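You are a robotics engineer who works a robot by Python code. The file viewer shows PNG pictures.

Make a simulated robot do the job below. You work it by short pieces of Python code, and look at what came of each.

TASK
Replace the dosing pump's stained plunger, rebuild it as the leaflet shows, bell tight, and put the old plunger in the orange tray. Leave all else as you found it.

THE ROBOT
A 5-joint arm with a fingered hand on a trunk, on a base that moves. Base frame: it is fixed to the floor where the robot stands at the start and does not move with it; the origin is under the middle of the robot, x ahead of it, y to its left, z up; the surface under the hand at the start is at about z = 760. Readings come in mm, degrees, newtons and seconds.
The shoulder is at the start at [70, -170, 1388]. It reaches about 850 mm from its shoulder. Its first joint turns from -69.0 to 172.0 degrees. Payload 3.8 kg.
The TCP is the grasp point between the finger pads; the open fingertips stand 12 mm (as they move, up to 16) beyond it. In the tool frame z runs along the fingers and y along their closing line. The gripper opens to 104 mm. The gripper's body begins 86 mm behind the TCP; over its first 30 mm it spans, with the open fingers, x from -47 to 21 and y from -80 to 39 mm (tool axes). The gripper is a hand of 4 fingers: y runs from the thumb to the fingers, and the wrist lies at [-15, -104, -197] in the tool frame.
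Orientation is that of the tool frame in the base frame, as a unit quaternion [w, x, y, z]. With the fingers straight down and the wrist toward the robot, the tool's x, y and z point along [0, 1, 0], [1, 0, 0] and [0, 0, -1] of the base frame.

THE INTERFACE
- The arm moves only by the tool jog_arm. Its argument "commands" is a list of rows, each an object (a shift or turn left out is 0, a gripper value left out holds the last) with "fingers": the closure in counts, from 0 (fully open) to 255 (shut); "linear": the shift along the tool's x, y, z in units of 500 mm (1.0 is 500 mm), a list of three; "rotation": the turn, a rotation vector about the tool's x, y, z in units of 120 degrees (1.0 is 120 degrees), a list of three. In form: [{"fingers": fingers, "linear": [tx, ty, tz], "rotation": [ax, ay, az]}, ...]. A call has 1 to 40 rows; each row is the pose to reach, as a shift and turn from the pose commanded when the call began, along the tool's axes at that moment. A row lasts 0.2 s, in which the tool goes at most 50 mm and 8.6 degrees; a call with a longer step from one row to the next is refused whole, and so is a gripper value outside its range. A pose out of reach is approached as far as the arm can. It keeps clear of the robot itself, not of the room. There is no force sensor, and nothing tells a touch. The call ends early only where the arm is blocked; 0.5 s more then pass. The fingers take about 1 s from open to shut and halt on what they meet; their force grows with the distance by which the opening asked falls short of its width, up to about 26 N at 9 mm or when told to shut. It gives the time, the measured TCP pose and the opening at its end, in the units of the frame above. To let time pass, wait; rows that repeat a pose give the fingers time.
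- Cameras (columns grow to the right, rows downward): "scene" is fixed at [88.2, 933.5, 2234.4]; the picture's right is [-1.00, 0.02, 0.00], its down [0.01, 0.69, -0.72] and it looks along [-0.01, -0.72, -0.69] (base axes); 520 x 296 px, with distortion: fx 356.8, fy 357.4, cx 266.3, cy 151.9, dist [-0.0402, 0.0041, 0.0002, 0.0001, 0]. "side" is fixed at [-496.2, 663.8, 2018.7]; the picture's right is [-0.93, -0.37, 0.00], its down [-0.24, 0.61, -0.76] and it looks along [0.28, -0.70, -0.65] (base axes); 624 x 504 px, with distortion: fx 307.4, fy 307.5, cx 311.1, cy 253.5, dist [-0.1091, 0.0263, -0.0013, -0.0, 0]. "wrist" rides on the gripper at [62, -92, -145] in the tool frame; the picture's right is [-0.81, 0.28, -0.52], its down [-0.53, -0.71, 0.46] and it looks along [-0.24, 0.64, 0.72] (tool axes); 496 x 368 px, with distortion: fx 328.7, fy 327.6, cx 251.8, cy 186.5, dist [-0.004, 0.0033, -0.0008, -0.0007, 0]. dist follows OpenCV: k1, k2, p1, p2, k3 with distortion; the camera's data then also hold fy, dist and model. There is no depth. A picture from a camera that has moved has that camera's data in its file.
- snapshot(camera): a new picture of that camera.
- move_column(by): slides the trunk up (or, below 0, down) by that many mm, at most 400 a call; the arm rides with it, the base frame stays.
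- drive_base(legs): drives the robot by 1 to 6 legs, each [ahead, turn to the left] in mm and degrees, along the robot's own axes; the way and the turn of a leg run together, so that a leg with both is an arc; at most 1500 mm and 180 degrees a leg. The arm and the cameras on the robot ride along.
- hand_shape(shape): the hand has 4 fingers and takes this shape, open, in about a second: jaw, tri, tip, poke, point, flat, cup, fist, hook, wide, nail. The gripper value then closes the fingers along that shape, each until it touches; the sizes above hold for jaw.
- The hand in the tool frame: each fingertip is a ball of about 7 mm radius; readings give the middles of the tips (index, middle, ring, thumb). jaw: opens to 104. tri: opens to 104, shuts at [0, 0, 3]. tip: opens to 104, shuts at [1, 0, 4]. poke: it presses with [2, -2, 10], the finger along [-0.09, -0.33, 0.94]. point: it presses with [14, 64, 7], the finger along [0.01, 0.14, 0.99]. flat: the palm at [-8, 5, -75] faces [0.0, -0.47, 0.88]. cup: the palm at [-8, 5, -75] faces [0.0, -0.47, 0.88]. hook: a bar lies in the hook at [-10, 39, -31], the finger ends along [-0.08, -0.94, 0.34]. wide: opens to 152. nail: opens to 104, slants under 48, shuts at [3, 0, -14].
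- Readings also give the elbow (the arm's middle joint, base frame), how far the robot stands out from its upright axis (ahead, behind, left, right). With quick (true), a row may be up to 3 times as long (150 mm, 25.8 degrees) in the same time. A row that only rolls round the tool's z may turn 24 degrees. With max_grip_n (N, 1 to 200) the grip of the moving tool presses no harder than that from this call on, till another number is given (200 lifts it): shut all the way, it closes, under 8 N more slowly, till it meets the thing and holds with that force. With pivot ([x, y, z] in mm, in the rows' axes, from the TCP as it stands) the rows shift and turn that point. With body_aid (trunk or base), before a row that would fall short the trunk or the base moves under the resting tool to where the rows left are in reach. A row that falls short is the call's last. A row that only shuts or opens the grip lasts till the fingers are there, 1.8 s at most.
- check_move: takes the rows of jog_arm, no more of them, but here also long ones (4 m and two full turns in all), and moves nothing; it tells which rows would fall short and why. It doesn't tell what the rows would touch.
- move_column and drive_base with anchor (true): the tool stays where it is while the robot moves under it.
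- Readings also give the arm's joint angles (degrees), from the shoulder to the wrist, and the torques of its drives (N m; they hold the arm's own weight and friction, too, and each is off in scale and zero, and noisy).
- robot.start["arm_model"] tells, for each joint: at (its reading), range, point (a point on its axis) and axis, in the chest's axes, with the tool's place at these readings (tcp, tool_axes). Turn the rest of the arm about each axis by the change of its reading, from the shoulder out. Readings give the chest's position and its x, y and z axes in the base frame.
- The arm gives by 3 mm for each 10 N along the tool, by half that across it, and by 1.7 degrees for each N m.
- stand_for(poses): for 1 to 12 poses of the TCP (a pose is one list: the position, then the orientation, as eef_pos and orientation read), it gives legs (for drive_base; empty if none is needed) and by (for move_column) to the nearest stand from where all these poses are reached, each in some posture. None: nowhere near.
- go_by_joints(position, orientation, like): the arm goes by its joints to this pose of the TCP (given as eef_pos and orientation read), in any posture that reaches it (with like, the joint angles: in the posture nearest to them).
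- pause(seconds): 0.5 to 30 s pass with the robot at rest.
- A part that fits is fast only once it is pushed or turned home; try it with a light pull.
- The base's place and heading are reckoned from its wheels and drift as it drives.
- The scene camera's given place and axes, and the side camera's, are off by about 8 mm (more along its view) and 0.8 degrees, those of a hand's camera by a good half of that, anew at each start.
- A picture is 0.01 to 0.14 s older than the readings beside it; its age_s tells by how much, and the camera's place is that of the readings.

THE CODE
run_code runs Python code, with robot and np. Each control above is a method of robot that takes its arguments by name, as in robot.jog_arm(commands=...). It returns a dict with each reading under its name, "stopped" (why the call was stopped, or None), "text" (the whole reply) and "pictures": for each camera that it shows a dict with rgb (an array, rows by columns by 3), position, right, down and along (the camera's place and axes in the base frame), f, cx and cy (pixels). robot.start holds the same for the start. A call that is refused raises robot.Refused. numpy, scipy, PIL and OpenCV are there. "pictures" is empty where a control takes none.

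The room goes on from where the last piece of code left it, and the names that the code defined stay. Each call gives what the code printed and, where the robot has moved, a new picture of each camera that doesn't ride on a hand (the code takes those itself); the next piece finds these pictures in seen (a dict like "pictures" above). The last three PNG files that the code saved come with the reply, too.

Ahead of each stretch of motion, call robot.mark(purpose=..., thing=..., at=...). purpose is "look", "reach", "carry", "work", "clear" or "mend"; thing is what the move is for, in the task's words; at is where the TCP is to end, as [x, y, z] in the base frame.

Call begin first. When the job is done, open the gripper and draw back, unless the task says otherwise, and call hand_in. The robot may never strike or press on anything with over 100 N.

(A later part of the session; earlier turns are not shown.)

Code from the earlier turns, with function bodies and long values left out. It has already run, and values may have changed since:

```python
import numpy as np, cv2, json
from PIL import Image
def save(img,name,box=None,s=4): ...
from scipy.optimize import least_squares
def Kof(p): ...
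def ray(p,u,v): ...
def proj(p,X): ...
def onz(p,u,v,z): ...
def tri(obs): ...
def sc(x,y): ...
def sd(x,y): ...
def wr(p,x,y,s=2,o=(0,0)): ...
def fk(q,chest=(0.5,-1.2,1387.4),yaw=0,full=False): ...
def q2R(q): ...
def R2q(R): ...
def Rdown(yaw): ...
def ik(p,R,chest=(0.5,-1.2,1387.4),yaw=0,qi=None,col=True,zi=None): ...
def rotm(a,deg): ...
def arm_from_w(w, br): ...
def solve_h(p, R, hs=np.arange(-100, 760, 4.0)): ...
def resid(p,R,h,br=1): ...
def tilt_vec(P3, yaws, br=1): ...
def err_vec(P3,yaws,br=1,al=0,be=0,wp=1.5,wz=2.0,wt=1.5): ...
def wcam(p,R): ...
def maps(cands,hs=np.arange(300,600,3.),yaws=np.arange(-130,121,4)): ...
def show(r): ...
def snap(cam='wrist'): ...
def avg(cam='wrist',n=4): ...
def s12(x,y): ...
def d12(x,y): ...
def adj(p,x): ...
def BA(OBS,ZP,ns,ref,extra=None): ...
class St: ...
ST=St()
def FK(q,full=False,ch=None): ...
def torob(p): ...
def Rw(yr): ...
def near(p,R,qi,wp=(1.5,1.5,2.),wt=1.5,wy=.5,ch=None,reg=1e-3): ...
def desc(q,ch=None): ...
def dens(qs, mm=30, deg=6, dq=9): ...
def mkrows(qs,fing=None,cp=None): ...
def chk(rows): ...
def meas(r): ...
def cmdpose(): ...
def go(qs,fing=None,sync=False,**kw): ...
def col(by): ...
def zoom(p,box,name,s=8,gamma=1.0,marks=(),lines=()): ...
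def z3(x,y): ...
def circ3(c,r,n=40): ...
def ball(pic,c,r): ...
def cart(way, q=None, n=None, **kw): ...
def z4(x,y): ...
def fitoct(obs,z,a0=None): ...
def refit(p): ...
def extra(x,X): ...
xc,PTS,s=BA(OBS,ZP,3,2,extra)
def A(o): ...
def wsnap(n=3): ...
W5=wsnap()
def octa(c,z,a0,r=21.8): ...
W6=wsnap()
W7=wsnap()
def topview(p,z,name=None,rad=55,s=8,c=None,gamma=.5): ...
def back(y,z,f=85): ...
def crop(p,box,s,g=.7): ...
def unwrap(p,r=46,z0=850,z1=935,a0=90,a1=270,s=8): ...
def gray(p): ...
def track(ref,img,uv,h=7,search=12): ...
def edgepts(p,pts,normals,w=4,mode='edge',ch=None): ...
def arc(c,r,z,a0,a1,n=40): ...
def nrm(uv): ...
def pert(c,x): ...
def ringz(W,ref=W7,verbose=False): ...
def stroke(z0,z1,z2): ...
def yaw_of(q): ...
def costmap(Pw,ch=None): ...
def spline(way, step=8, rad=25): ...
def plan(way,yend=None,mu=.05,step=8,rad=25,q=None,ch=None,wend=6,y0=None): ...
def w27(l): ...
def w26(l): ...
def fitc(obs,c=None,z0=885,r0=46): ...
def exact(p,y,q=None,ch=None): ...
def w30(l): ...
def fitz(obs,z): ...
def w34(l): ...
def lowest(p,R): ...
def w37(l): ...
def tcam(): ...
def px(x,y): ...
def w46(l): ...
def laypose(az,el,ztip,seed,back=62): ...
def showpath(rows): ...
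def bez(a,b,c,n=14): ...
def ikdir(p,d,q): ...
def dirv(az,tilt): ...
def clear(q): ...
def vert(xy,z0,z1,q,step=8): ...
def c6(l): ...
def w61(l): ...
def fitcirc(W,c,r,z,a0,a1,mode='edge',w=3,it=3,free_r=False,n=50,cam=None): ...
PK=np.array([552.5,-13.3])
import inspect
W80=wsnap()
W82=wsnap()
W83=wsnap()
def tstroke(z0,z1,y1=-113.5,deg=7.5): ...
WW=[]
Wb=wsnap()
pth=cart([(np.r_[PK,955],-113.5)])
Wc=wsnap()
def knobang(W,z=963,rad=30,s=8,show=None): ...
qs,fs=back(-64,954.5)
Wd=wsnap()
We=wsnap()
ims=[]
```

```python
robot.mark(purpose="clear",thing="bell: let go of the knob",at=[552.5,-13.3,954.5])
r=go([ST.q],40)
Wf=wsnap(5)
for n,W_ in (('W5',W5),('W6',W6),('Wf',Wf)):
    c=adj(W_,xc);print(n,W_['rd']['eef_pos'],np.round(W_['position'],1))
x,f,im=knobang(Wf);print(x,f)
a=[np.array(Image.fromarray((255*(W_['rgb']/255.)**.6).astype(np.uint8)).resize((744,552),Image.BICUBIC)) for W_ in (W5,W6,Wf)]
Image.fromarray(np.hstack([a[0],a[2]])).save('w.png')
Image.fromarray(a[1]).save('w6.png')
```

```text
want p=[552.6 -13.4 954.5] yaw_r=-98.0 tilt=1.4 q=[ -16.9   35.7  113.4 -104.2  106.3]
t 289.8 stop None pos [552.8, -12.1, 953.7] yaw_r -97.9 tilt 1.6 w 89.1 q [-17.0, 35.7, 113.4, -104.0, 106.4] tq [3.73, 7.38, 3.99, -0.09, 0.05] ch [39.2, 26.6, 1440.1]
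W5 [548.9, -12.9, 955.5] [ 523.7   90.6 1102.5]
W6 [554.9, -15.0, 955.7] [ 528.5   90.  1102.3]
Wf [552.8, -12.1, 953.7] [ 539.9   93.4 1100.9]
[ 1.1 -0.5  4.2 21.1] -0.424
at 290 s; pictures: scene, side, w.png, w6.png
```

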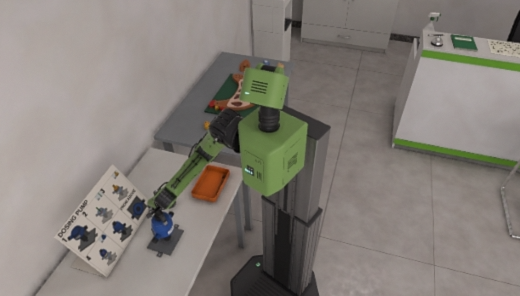

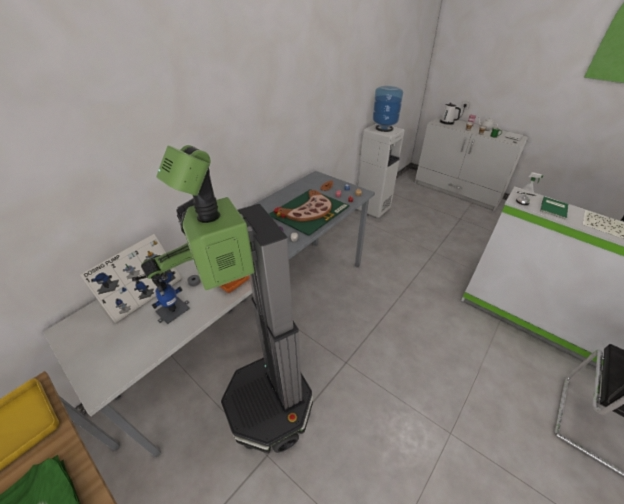

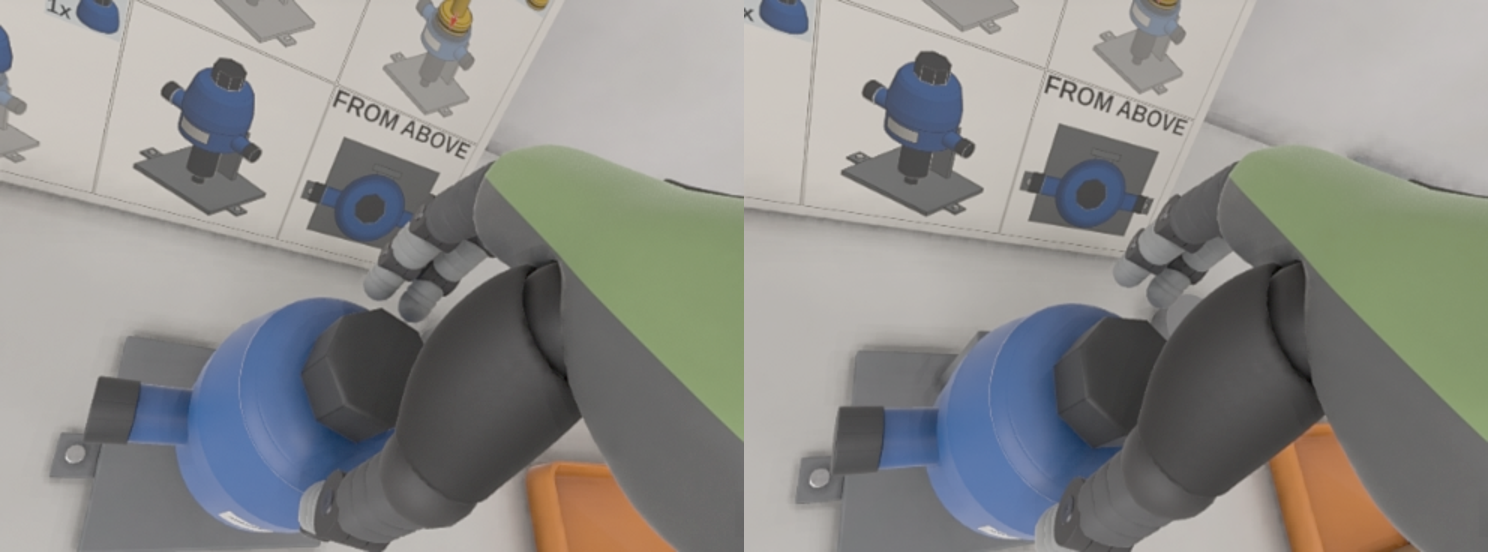

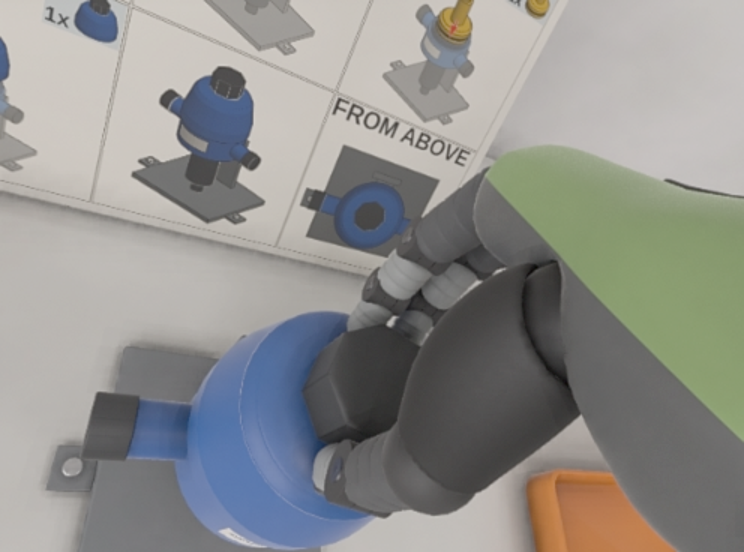

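```python
def ringfit(W,a0,a1):
    c=adj(W,xc);z=930.
    for it in range(4):
        uv=proj(c,arc((552.3,-11.8),40.2,z,a0,a1,60));n=nrm(uv);d=edgepts(W,uv,n,4,'line')
        dz=((proj(c,arc((552.3,-11.8),40.2,z+1,a0,a1,60))-uv)*n).sum(1)
        z+=least_squares(lambda k:(d-k*dz)/.3,[0],loss='soft_l1').x[0]
    return round(z,2),round(float(np.median(np.abs(d))),2)
def unwrap(W,R=43,a=(40,190),z=(865,945),s=8):
    A,Z=np.meshgrid(np.radians(np.arange(a[0],a[1],np.degrees(1/s/R))),np.arange(z[1],z[0],-1/s))
    X=np.c_[552.3+R*np.cos(A.ravel()),-11.8+R*np.sin(A.ravel()),Z.ravel()]
    m=proj(adj(W,xc),X).reshape(A.shape+(2,)).astype(np.float32)
    im=cv2.remap(W['rgb'],m[...,0],m[...,1],cv2.INTER_CUBIC);return ((im/255.)**.6*255).astype(np.uint8)
for n,W_ in (('W5',W5),('W6',W6),('Wf',Wf),('We',We),('Wc',Wc),('Wb',Wb)):
    print(n,ringfit(W_,55,155))
Image.fromarray(np.vstack([unwrap(W5),unwrap(Wf)])).save('u.png')
```

```text
W5 (np.float64(929.96), 2.56)
W6 (np.float64(936.99), 0.25)
Wf (np.float64(936.31), 0.25)
We (np.float64(928.89), 1.62)
Wc (np.float64(935.67), 1.25)
Wb (np.float64(935.17), 0.69)
at 290 s; pictures: u.png
```

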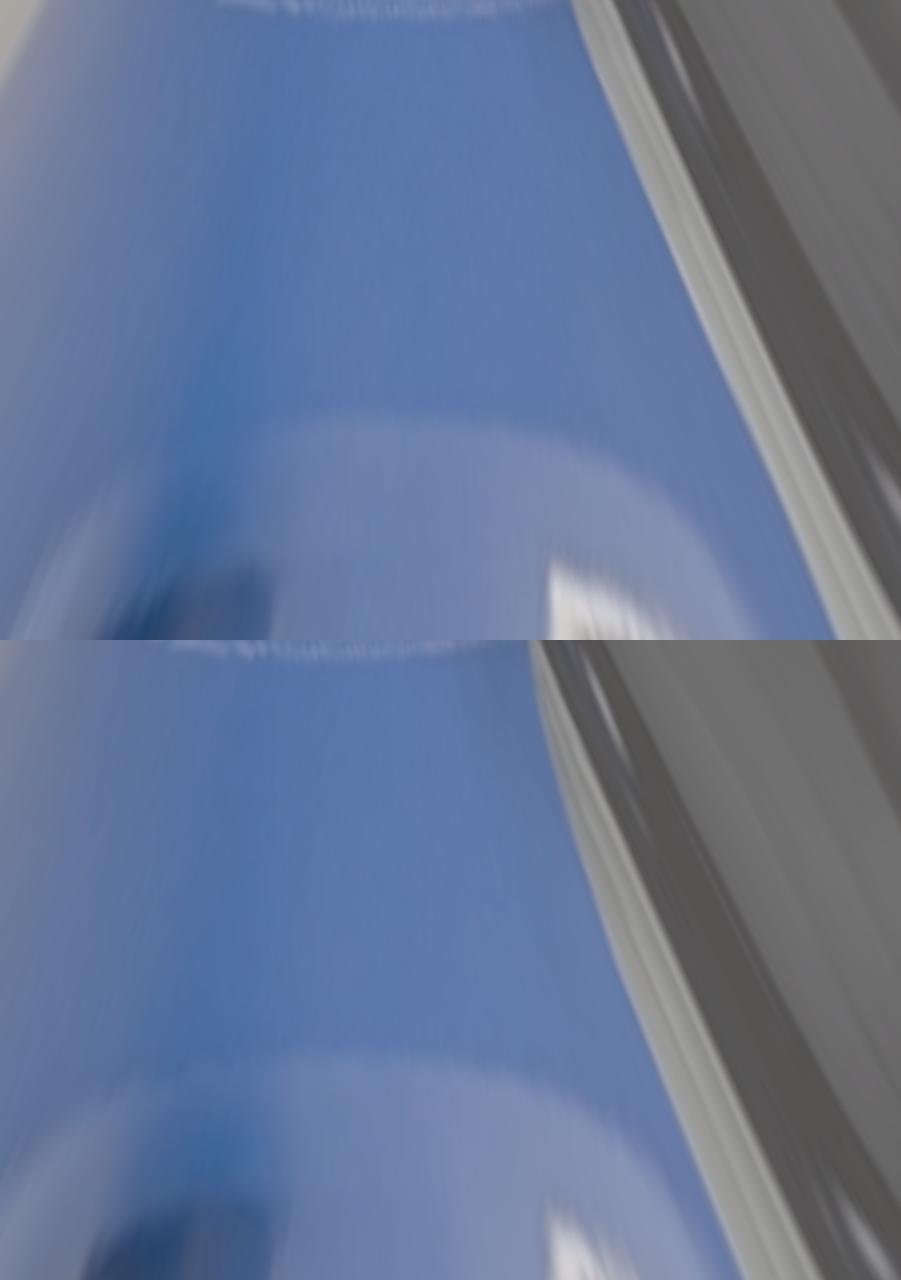

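```python
ims=[]
for n,W_,z in [('W80',W80,937.44),('W82',W82,936.03),('W83',W83,935.01)]+[('WW%d'%i,w,zz) for i,(w,zz) in enumerate(zip(WW,(934.2,933.08,932,930.9)))]+[('W7',W7,930.7)]:
    x,f,im=knobang(W_,z=z+33);print(n,x,f);ims.append(cv2.resize(im,(320,320)))
Image.fromarray(np.vstack([np.hstack(ims[:4]),np.hstack(ims[4:8])])).save('t.png')
def ringfit2(W,a0,a1,z=936.5):
    c=adj(W,xc)
    for it in range(4):
        uv=proj(c,arc((552.3,-11.8),40.2,z,a0,a1,60));n=nrm(uv);d=edgepts(W,uv,n,4,'line')
        dz=((proj(c,arc((552.3,-11.8),40.2,z+1,a0,a1,60))-uv)*n).sum(1)
        z+=least_squares(lambda k:(d-k*dz)/.3,[0],loss='soft_l1').x[0]
    return round(z,2),round(float(np.median(np.abs(d))),2)
for n,W_ in (('W5',W5),('W6',W6),('Wf',Wf),('We',We),('Wc',Wc),('Wb',Wb)):
    print(n,ringfit2(W_,55,155))
```

```text
W80 [-0.   3.6  5.7 21.9] -0.442
W82 [-0.   1.2  9.5 21.2] -0.437
W83 [ 1.2  2.9  7.5 21.2] -0.422
WW0 [ 0.7  1.7  9.5 21.4] -0.425
WW1 [ 0.1  1.7  8.9 21.6] -0.436
WW2 [ 0.3  1.9  8.9 20.7] -0.458
WW3 [-0.1  1.9 11.1 21. ] -0.431
W7 [ 0.2  2.3 34.9 20.8] -0.42
W5 (np.float64(936.38), 0.25)
W6 (np.float64(936.99), 0.38)
Wf (np.float64(936.32), 0.25)
We (np.float64(939.77), 0.38)
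Wc (np.float64(935.65), 1.25)
Wb (np.float64(935.17), 0.69)
at 290 s; pictures: t.png
```

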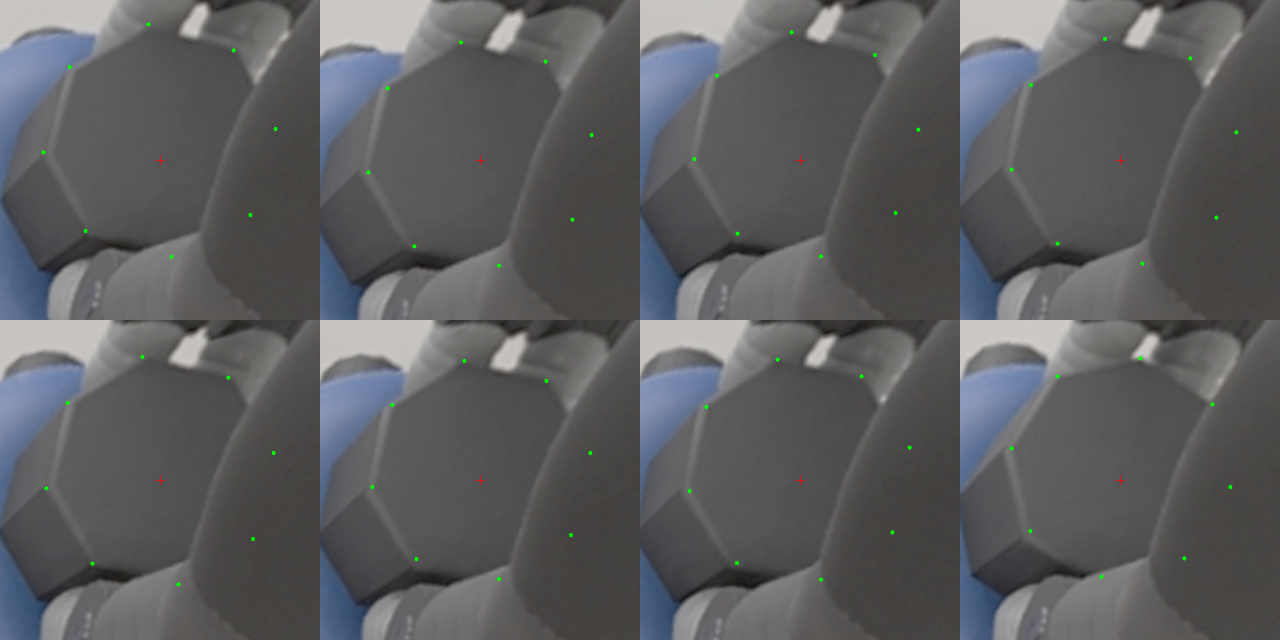

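```python
q=ST.q.copy();p0,R0=FK(q);path=[q]
toR=np.r_[ST.ch[:2]-PK,0];toR/=np.linalg.norm(toR)
for t in np.linspace(0,1,13)[1:]:
    p=p0+np.array([0,0,130*t])+toR*60*max(0,(t-.3)/.7)**1.5
    q=near(p,R0,q,wp=(1,1,1),wt=10,wy=10,reg=2e-2);path.append(q)
    pp,RR=FK(q)
    tips=[pp+RR@np.array(v) for v in ([6,52,3],[-11,52,4],[0,-52,2])]
    print(desc(q),[(round(np.linalg.norm(x[:2]-PK)),round(x[2])) for x in tips], 'wrist',(pp+RR@[-15,-104,-197]).round())
rows=mkrows(dens(path,mm=25,deg=5),0,FK(ST.q));print(len(rows),chk(rows))
```

```text
p=[552.6 -13.4 965.3] yaw_r=-100.1 tilt=1.0 q=[-35.4  50.2 121.2 -72.5  86.5] [(53, 963), (53, 962), (52, 962)] wrist [ 472.   59. 1160.]
p=[552.6 -13.4 976.1] yaw_r=-98.3 tilt=1.7 q=[-38.3  54.3 123.1 -70.7  90.4] [(53, 974), (53, 973), (52, 973)] wrist [ 466.   53. 1171.]
p=[552.6 -13.4 987. ] yaw_r=-98.1 tilt=2.5 q=[-40.   57.5 125.1 -71.3  93.9] [(53, 985), (53, 983), (52, 984)] wrist [ 464.   51. 1181.]
p=[551.9 -13.4 997.8] yaw_r=-97.9 tilt=3.2 q=[-41.8  60.8 127.1 -72.2  97.5] [(52, 996), (53, 994), (52, 995)] wrist [ 461.   50. 1191.]
p=[ 548.5  -13.1 1008.6] yaw_r=-97.8 tilt=3.6 q=[-43.9  64.3 129.4 -73.4 101.4] [(49, 1007), (51, 1005), (55, 1005)] wrist [ 456.   50. 1202.]
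p=[ 543.4  -12.7 1019.5] yaw_r=-97.7 tilt=4.0 q=[-46.3  68.2 131.9 -74.9 105.9] [(46, 1018), (49, 1016), (59, 1016)] wrist [ 450.   50. 1212.]
p=[ 537.2  -12.2 1030.3] yaw_r=-97.7 tilt=4.2 q=[-48.8  72.5 134.5 -76.7 110.8] [(41, 1029), (46, 1027), (64, 1027)] wrist [ 442.   50. 1223.]
p=[ 529.9  -11.7 1041.1] yaw_r=-97.8 tilt=4.5 q=[-51.3  76.7 137.3 -79.1 115.5] [(37, 1040), (44, 1038), (70, 1037)] wrist [ 434.   51. 1233.]
p=[ 521.7  -11.  1052. ] yaw_r=-98.0 tilt=4.8 q=[-53.3  80.2 140.2 -82.1 119.5] [(33, 1052), (44, 1050), (77, 1048)] wrist [ 425.   53. 1243.]
p=[ 512.8  -10.3 1062.8] yaw_r=-98.2 tilt=5.2 q=[-54.7  82.6 143.2 -85.4 122.3] [(32, 1063), (45, 1061), (85, 1058)] wrist [ 415.   55. 1252.]
p=[ 510.3   -8.3 1063.5] yaw_r=-66.4 tilt=18.3 q=[-58.6  93.2 143.3 -80.2  98.6] [(10, 1071), (21, 1074), (92, 1050)] wrist [ 378.   60. 1230.]
p=[ 507.7   -5.7 1062.6] yaw_r=-49.0 tilt=26.0 q=[-59.7  96.6 143.3 -76.8  84.8] [(15, 1070), (7, 1076), (95, 1048)] wrist [ 360.   52. 1220.]
26 would fall short: row 13, 14, 15, 16, 17, 18, 19, 20, 21, 22, 23, 24, 25, 26 (row 13: the arm can't take that pose from this posture; short by 22.0 mm and 1.0 degrees; no clear posture reaches the last pose from here; it does with the base -450.0 mm ahead and 0.0 to the left; with body_aid the robot looks for a place from which the rows are in reach)
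at 290 s; pictures: scene, side
```

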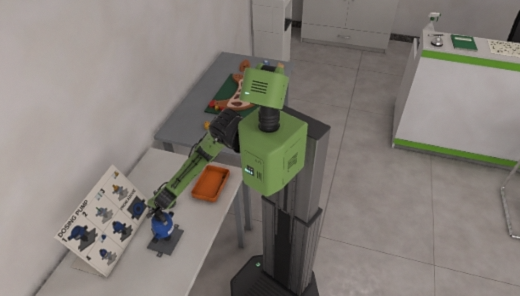

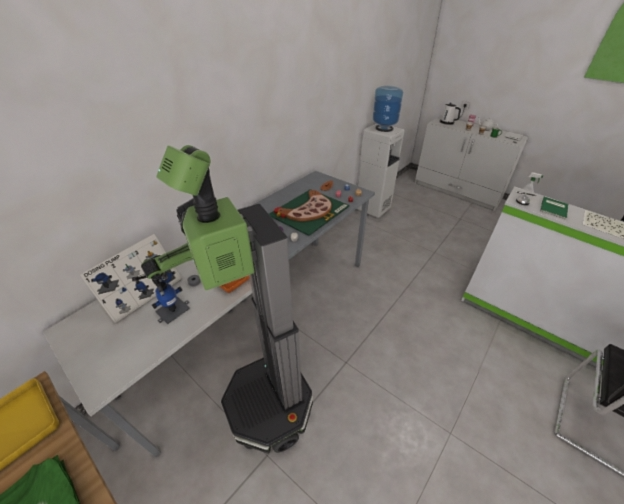

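```python
ch2=ST.ch+[0,0,47]
q=ST.q.copy();p0,R0=FK(q,ch=ch2);path=[q]
for t in np.linspace(0,1,7)[1:]:
    p=p0+np.array([-10*t,0,70*t])
    q=near(p,R0,q,wp=(1,1,1),wt=12,wy=12,reg=.25,ch=ch2);path.append(q)
    pp,RR=FK(q,ch=ch2)
    tips=[(pp+RR@np.array(v)).round() for v in ([6,59,3],[0,-60,2])]
    print(q.round(1),pp.round(),round(np.degrees(np.arccos(-RR[2,2])),1),tips,'wrist',(pp+RR@[-15,-104,-197]).round())
rows=mkrows(dens(path,mm=25,deg=5),0,FK(ST.q));print(len(rows),chk(rows))
```

```text
[ -18.9   37.5    0.   116.7    0.  -103.2  102.4] [ 551.  -13. 1013.] 2.3 [array([ 511.,  -57., 1008.]), array([ 595.,   27., 1013.])] wrist [ 618.   59. 1213.]
[ -20.7   39.4    0.   119.9    0.  -102.4   99. ] [ 549.  -13. 1025.] 1.2 [array([ 514.,  -61., 1021.]), array([ 590.,   31., 1024.])] wrist [ 608.   70. 1224.]
[ -22.4   41.2    0.   122.8    0.  -101.8   96.2] [ 548.  -13. 1036.] 0.3 [array([ 517.,  -64., 1033.]), array([ 584.,   34., 1035.])] wrist [ 598.   79. 1234.]
[ -23.9   43.2    0.   125.5    0.  -101.5   93.8] [ 546.  -13. 1048.] 1.5 [array([ 519.,  -66., 1046.]), array([ 578.,   37., 1045.])] wrist [ 587.   86. 1244.]
[ -25.2   45.1    0.   128.2    0.  -101.5   91.9] [ 544.  -13. 1060.] 2.9 [array([ 521.,  -68., 1059.]), array([ 573.,   39., 1056.])] wrist [ 576.   93. 1253.]
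[ -26.4   47.     0.   130.7    0.  -101.7   90.3] [ 543.  -13. 1071.] 4.3 [array([ 523.,  -69., 1071.]), array([ 568.,   41., 1067.])] wrist [ 566.   99. 1263.]
7 would fall short: row 4, 5, 6, 7 (row 4: the arm can't take that pose from this posture; short by 7.0 mm and 2.0 degrees; no clear posture reaches the last pose from here; it does with the tool turned by [-14.0, 5.0, -1.0] degrees about the base axes; with body_aid the robot looks for a place from which the rows are in reach)
at 290 s; pictures: scene, side
```

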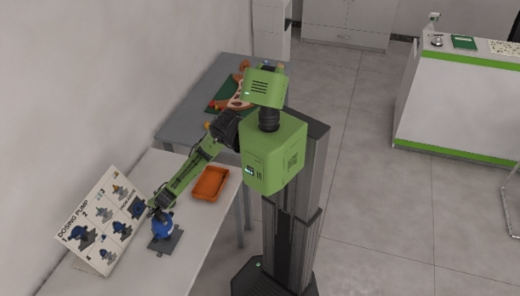

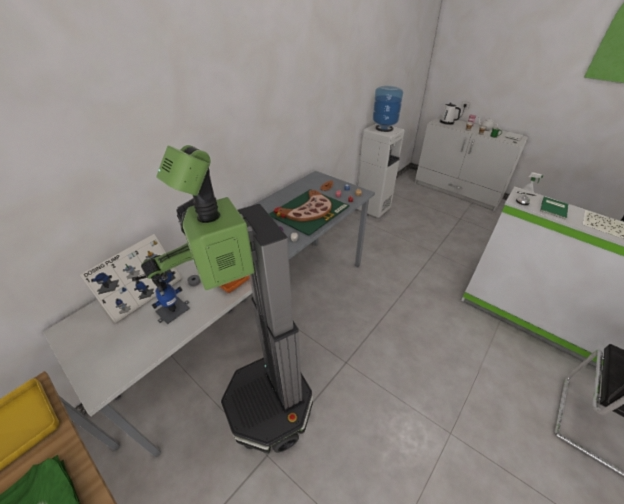

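```python
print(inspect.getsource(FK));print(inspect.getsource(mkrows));print(robot.start['arm_model'].keys() if hasattr(robot.start['arm_model'],'keys') else type(robot.start['arm_model']))
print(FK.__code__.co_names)
print(desc(ST.q),ST.r['eef_pos'],ST.r['orientation'])
```

```text
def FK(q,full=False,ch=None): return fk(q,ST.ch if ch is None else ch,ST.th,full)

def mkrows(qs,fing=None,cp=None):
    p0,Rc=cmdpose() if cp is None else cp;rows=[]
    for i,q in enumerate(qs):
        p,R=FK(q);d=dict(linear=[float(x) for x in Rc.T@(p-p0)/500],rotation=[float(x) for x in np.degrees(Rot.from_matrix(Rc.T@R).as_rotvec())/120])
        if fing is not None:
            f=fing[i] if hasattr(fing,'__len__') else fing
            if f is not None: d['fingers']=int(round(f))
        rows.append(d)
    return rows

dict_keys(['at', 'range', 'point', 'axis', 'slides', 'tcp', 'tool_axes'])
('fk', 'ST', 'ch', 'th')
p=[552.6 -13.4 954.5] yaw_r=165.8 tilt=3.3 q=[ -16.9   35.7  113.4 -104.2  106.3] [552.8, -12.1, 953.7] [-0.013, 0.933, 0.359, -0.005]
at 290 s; pictures: none, as the robot has not moved
```

```python
R0=np.array(robot.start['arm_model']['tool_axes']).T
print(desc(ST.q));meas(ST.r)
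ch2=ST.ch+[0,0,47]
qq=ST.q.copy();pA,RA=FK(qq,ch=ch2);path=[qq]
for t in np.linspace(0,1,7)[1:]:
    qq=near(pA+np.array([-10*t,0,70*t]),RA,qq,wp=(1,1,1),wt=12,wy=12,reg=.25,ch=ch2);path.append(qq)
    pp,RR=FK(qq,ch=ch2)
    tips=[(pp+RR@np.array(v)).round() for v in ([6,59,3],[0,-60,2])]
    print(qq.round(1),pp.round(),round(np.degrees(np.arccos(-RR[2,2])),1),tips,'wrist',(pp+RR@[-15,-104,-197]).round())
rows=mkrows(dens(path,mm=25,deg=5),0,FK(ST.q));print(len(rows),chk(rows))
```

```text
p=[552.6 -13.4 954.5] yaw_r=-98.0 tilt=1.4 q=[ -16.9   35.7  113.4 -104.2  106.3]
t 289.8 stop None pos [552.8, -12.1, 953.7] yaw_r -97.9 tilt 1.6 w 89.1 q [-17.0, 35.7, 113.4, -104.0, 106.4] tq [3.73, 7.38, 3.99, -0.09, 0.05] ch [39.2, 26.6, 1440.1]
[ -17.4   36.6    0.   115.8    0.  -106.   106.2] [ 551.  -13. 1013.] 0.7 [array([ 595.,  -53., 1009.]), array([ 510.,   31., 1012.])] wrist [ 471.   51. 1211.]
[ -17.8   37.4    0.   118.2    0.  -107.8  106.1] [ 549.  -13. 1025.] 0.2 [array([ 594.,  -52., 1022.]), array([ 508.,   30., 1023.])] wrist [ 466.   51. 1222.]
[ -18.1   38.3    0.   120.5    0.  -109.6  106. ] [ 548.  -13. 1036.] 0.8 [array([ 593.,  -52., 1034.]), array([ 506.,   30., 1034.])] wrist [ 462.   52. 1232.]
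[ -18.3   39.2    0.   122.8    0.  -111.4  106.1] [ 546.  -13. 1048.] 1.6 [array([ 592.,  -51., 1047.]), array([ 504.,   29., 1045.])] wrist [ 457.   52. 1242.]
[ -18.5   40.1    0.   125.1    0.  -113.2  106.1] [ 544.  -13. 1060.] 2.4 [array([ 590.,  -51., 1059.]), array([ 502.,   29., 1055.])] wrist [ 453.   53. 1252.]
[ -19.1   41.3    0.   127.5    0.  -114.3  106.2] [ 543.  -13. 1071.] 3.3 [array([ 589.,  -50., 1072.]), array([ 499.,   28., 1066.])] wrist [ 447.   51. 1262.]
4 every row is in reach
at 290 s; pictures: scene, side
```

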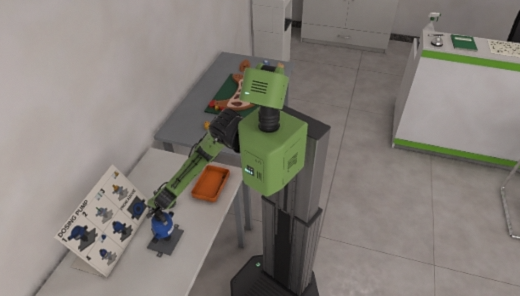

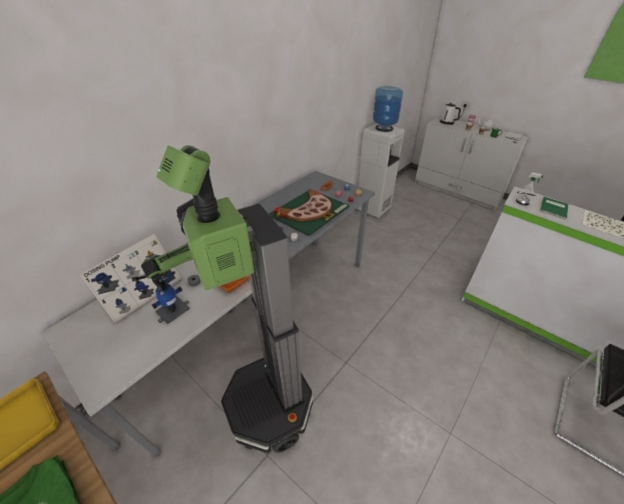

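```python
robot.mark(purpose="clear",thing="bell: draw the hand back from the pump",at=[543,-13,1071])
r=col(47)
r=go(dens(path,mm=22,deg=5),0)
Wg=wsnap(5)
zoom(Wg,(0,0,496,368),'w.png',2,.6)
S1=avg('scene',6);S2=avg('side',6)
def big(p,box,s): return np.array(Image.fromarray(p['rgb'].astype(np.uint8)).crop(box).resize(((box[2]-box[0])*s,(box[3]-box[1])*s),Image.BICUBIC))
st=robot.start['pictures']
Image.fromarray(np.hstack([big(st['scene'],(40,130,260,296),4),big(S1,(40,130,260,296),4)])).save('s1.png')
Image.fromarray(np.hstack([big(st['side'],(60,200,280,366),4),big(S2,(60,200,280,366),4)])).save('s2.png')
```

```text
want p=[ 552.6  -13.4 1001.5] yaw_r=-98.0 tilt=1.4 q=[ -16.9   35.7  113.4 -104.2  106.3]
t 290.9 stop None pos [553.6, -12.8, 1001.3] yaw_r -97.9 tilt 1.3 w 89.0 q [-17.0, 35.8, 113.8, -104.4, 106.4] tq [3.82, 8.47, 4.06, -0.16, 0.13] ch [39.9, 26.9, 1484.9]
want p=[ 542.6  -13.4 1071.4] yaw_r=-93.7 tilt=3.3 q=[ -19.1   41.3  127.5 -114.3  106.2]
t 292.8 stop None pos [542.1, -11.5, 1072.2] yaw_r -93.8 tilt 3.3 w 103.7 q [-18.7, 41.2, 127.9, -115.0, 105.9] tq [3.59, 7.66, 3.92, 0.0, 0.17] ch [39.6, 26.8, 1484.9]
at 293 s; pictures: scene, side, w.png, s1.png, s2.png
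```

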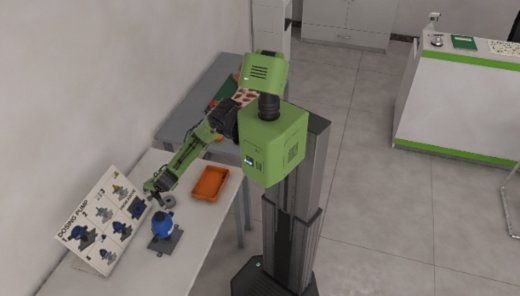

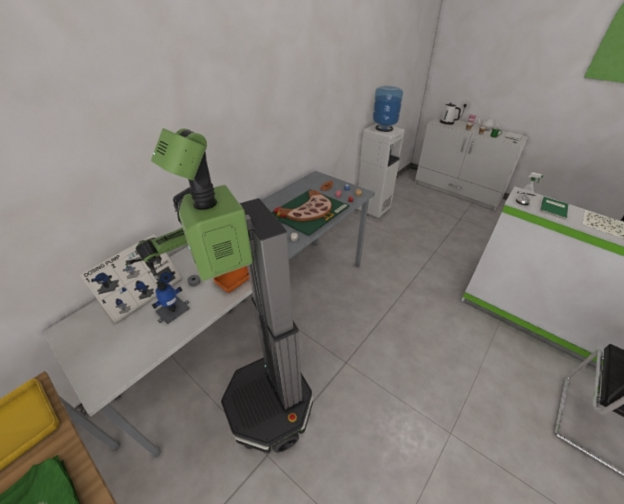

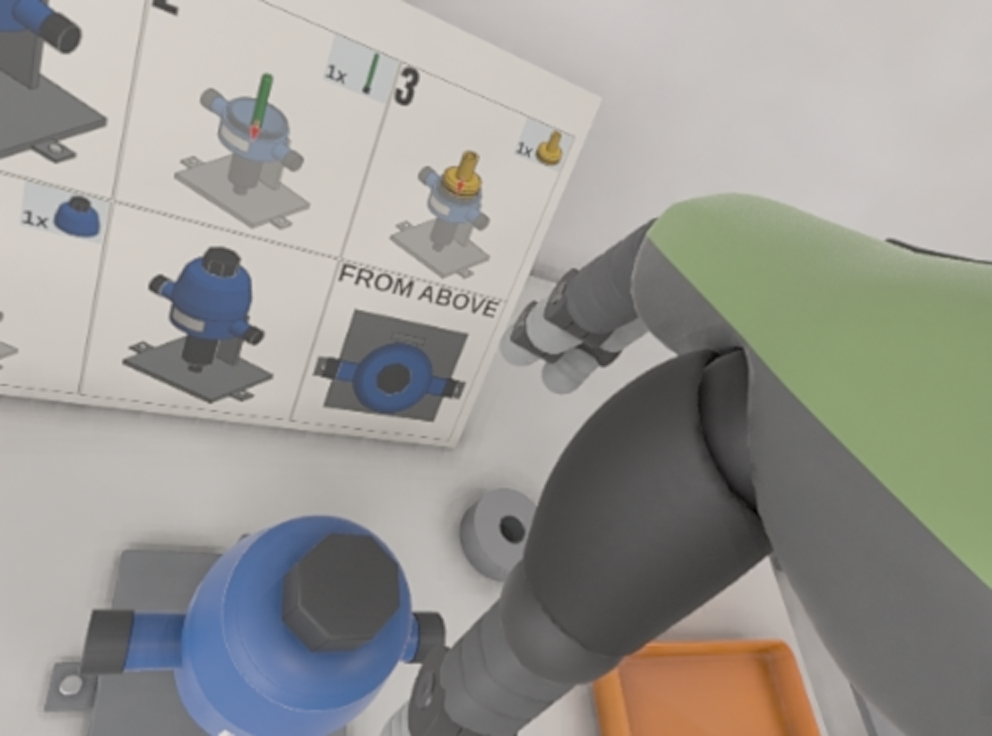

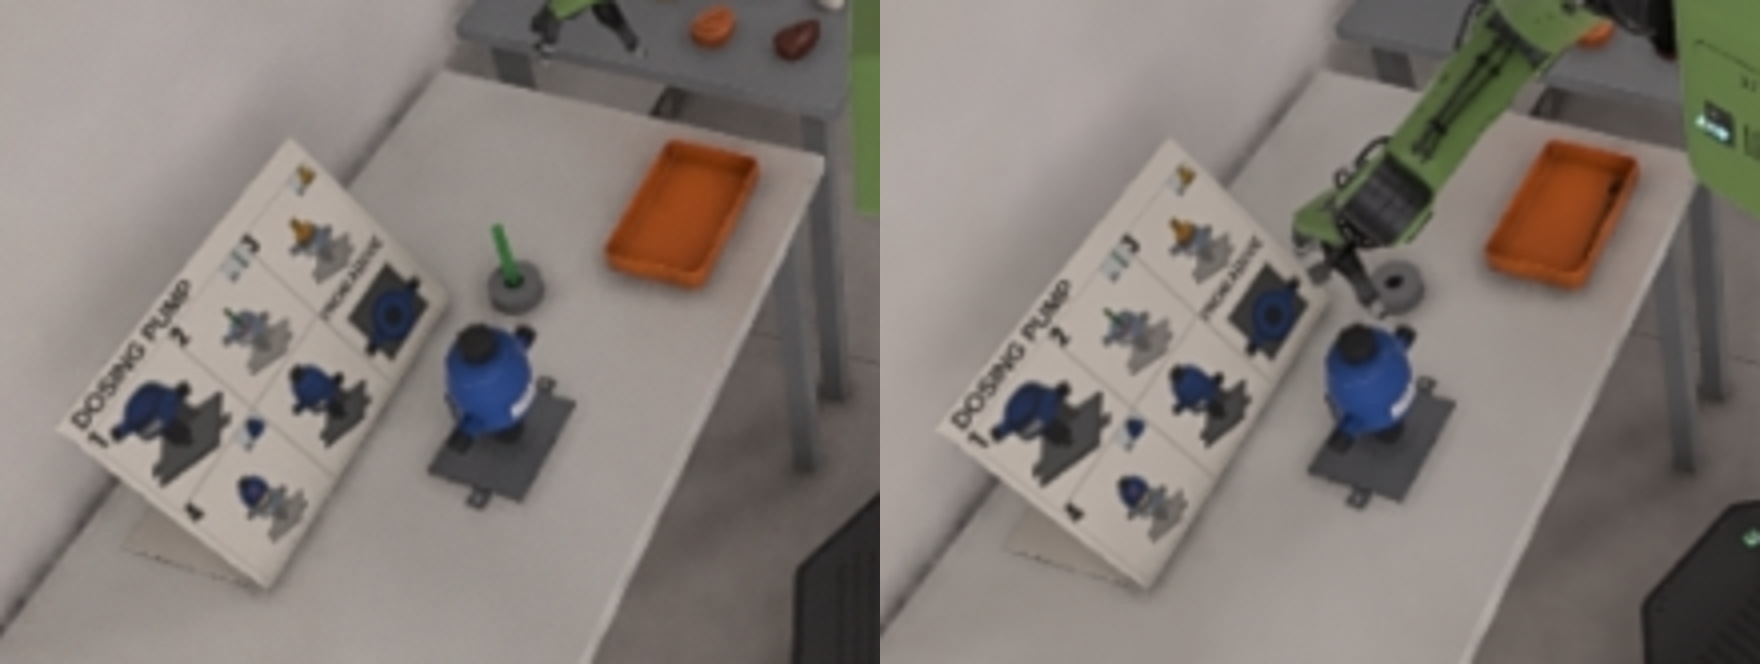

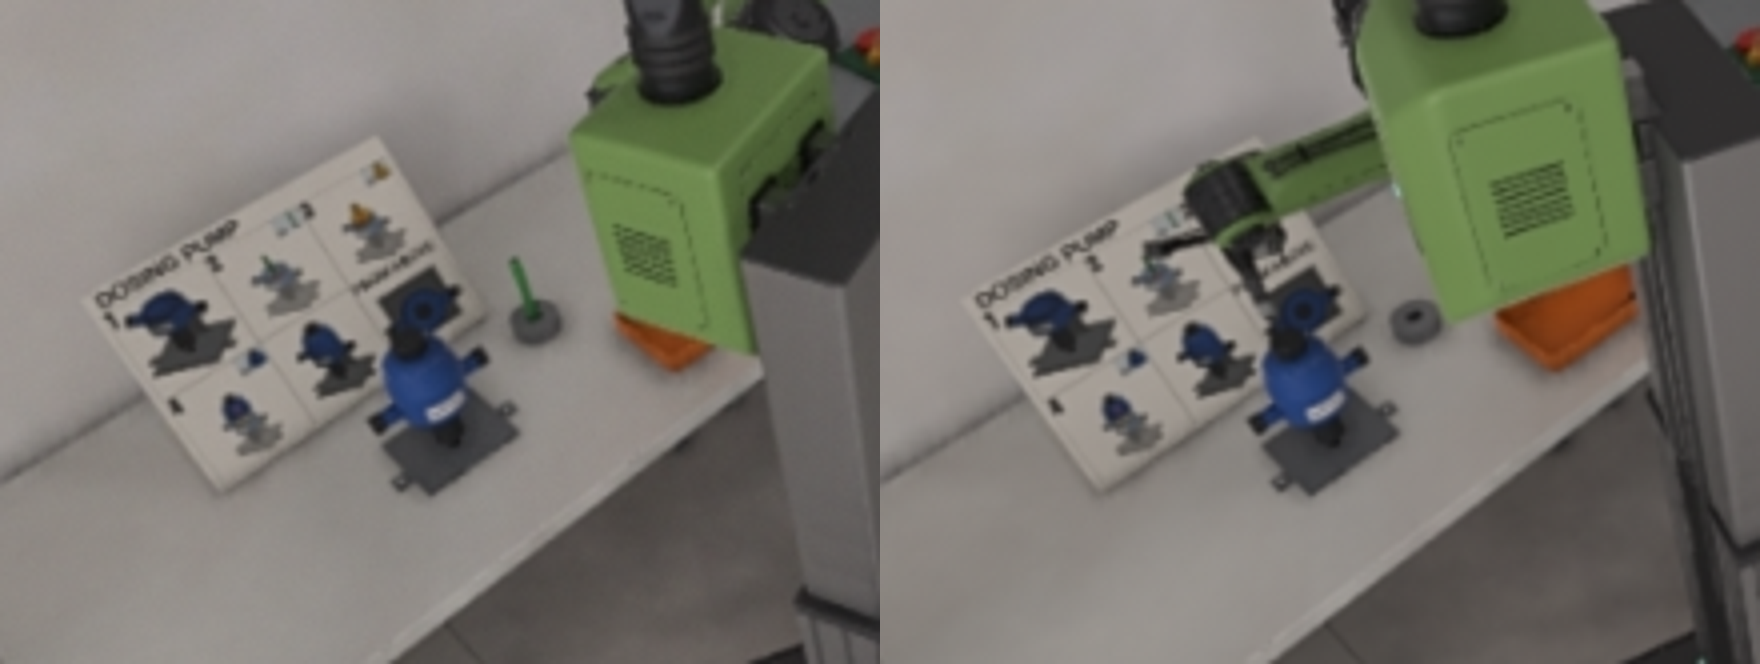

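Request:
hand_in()

```text
Handed in.
```

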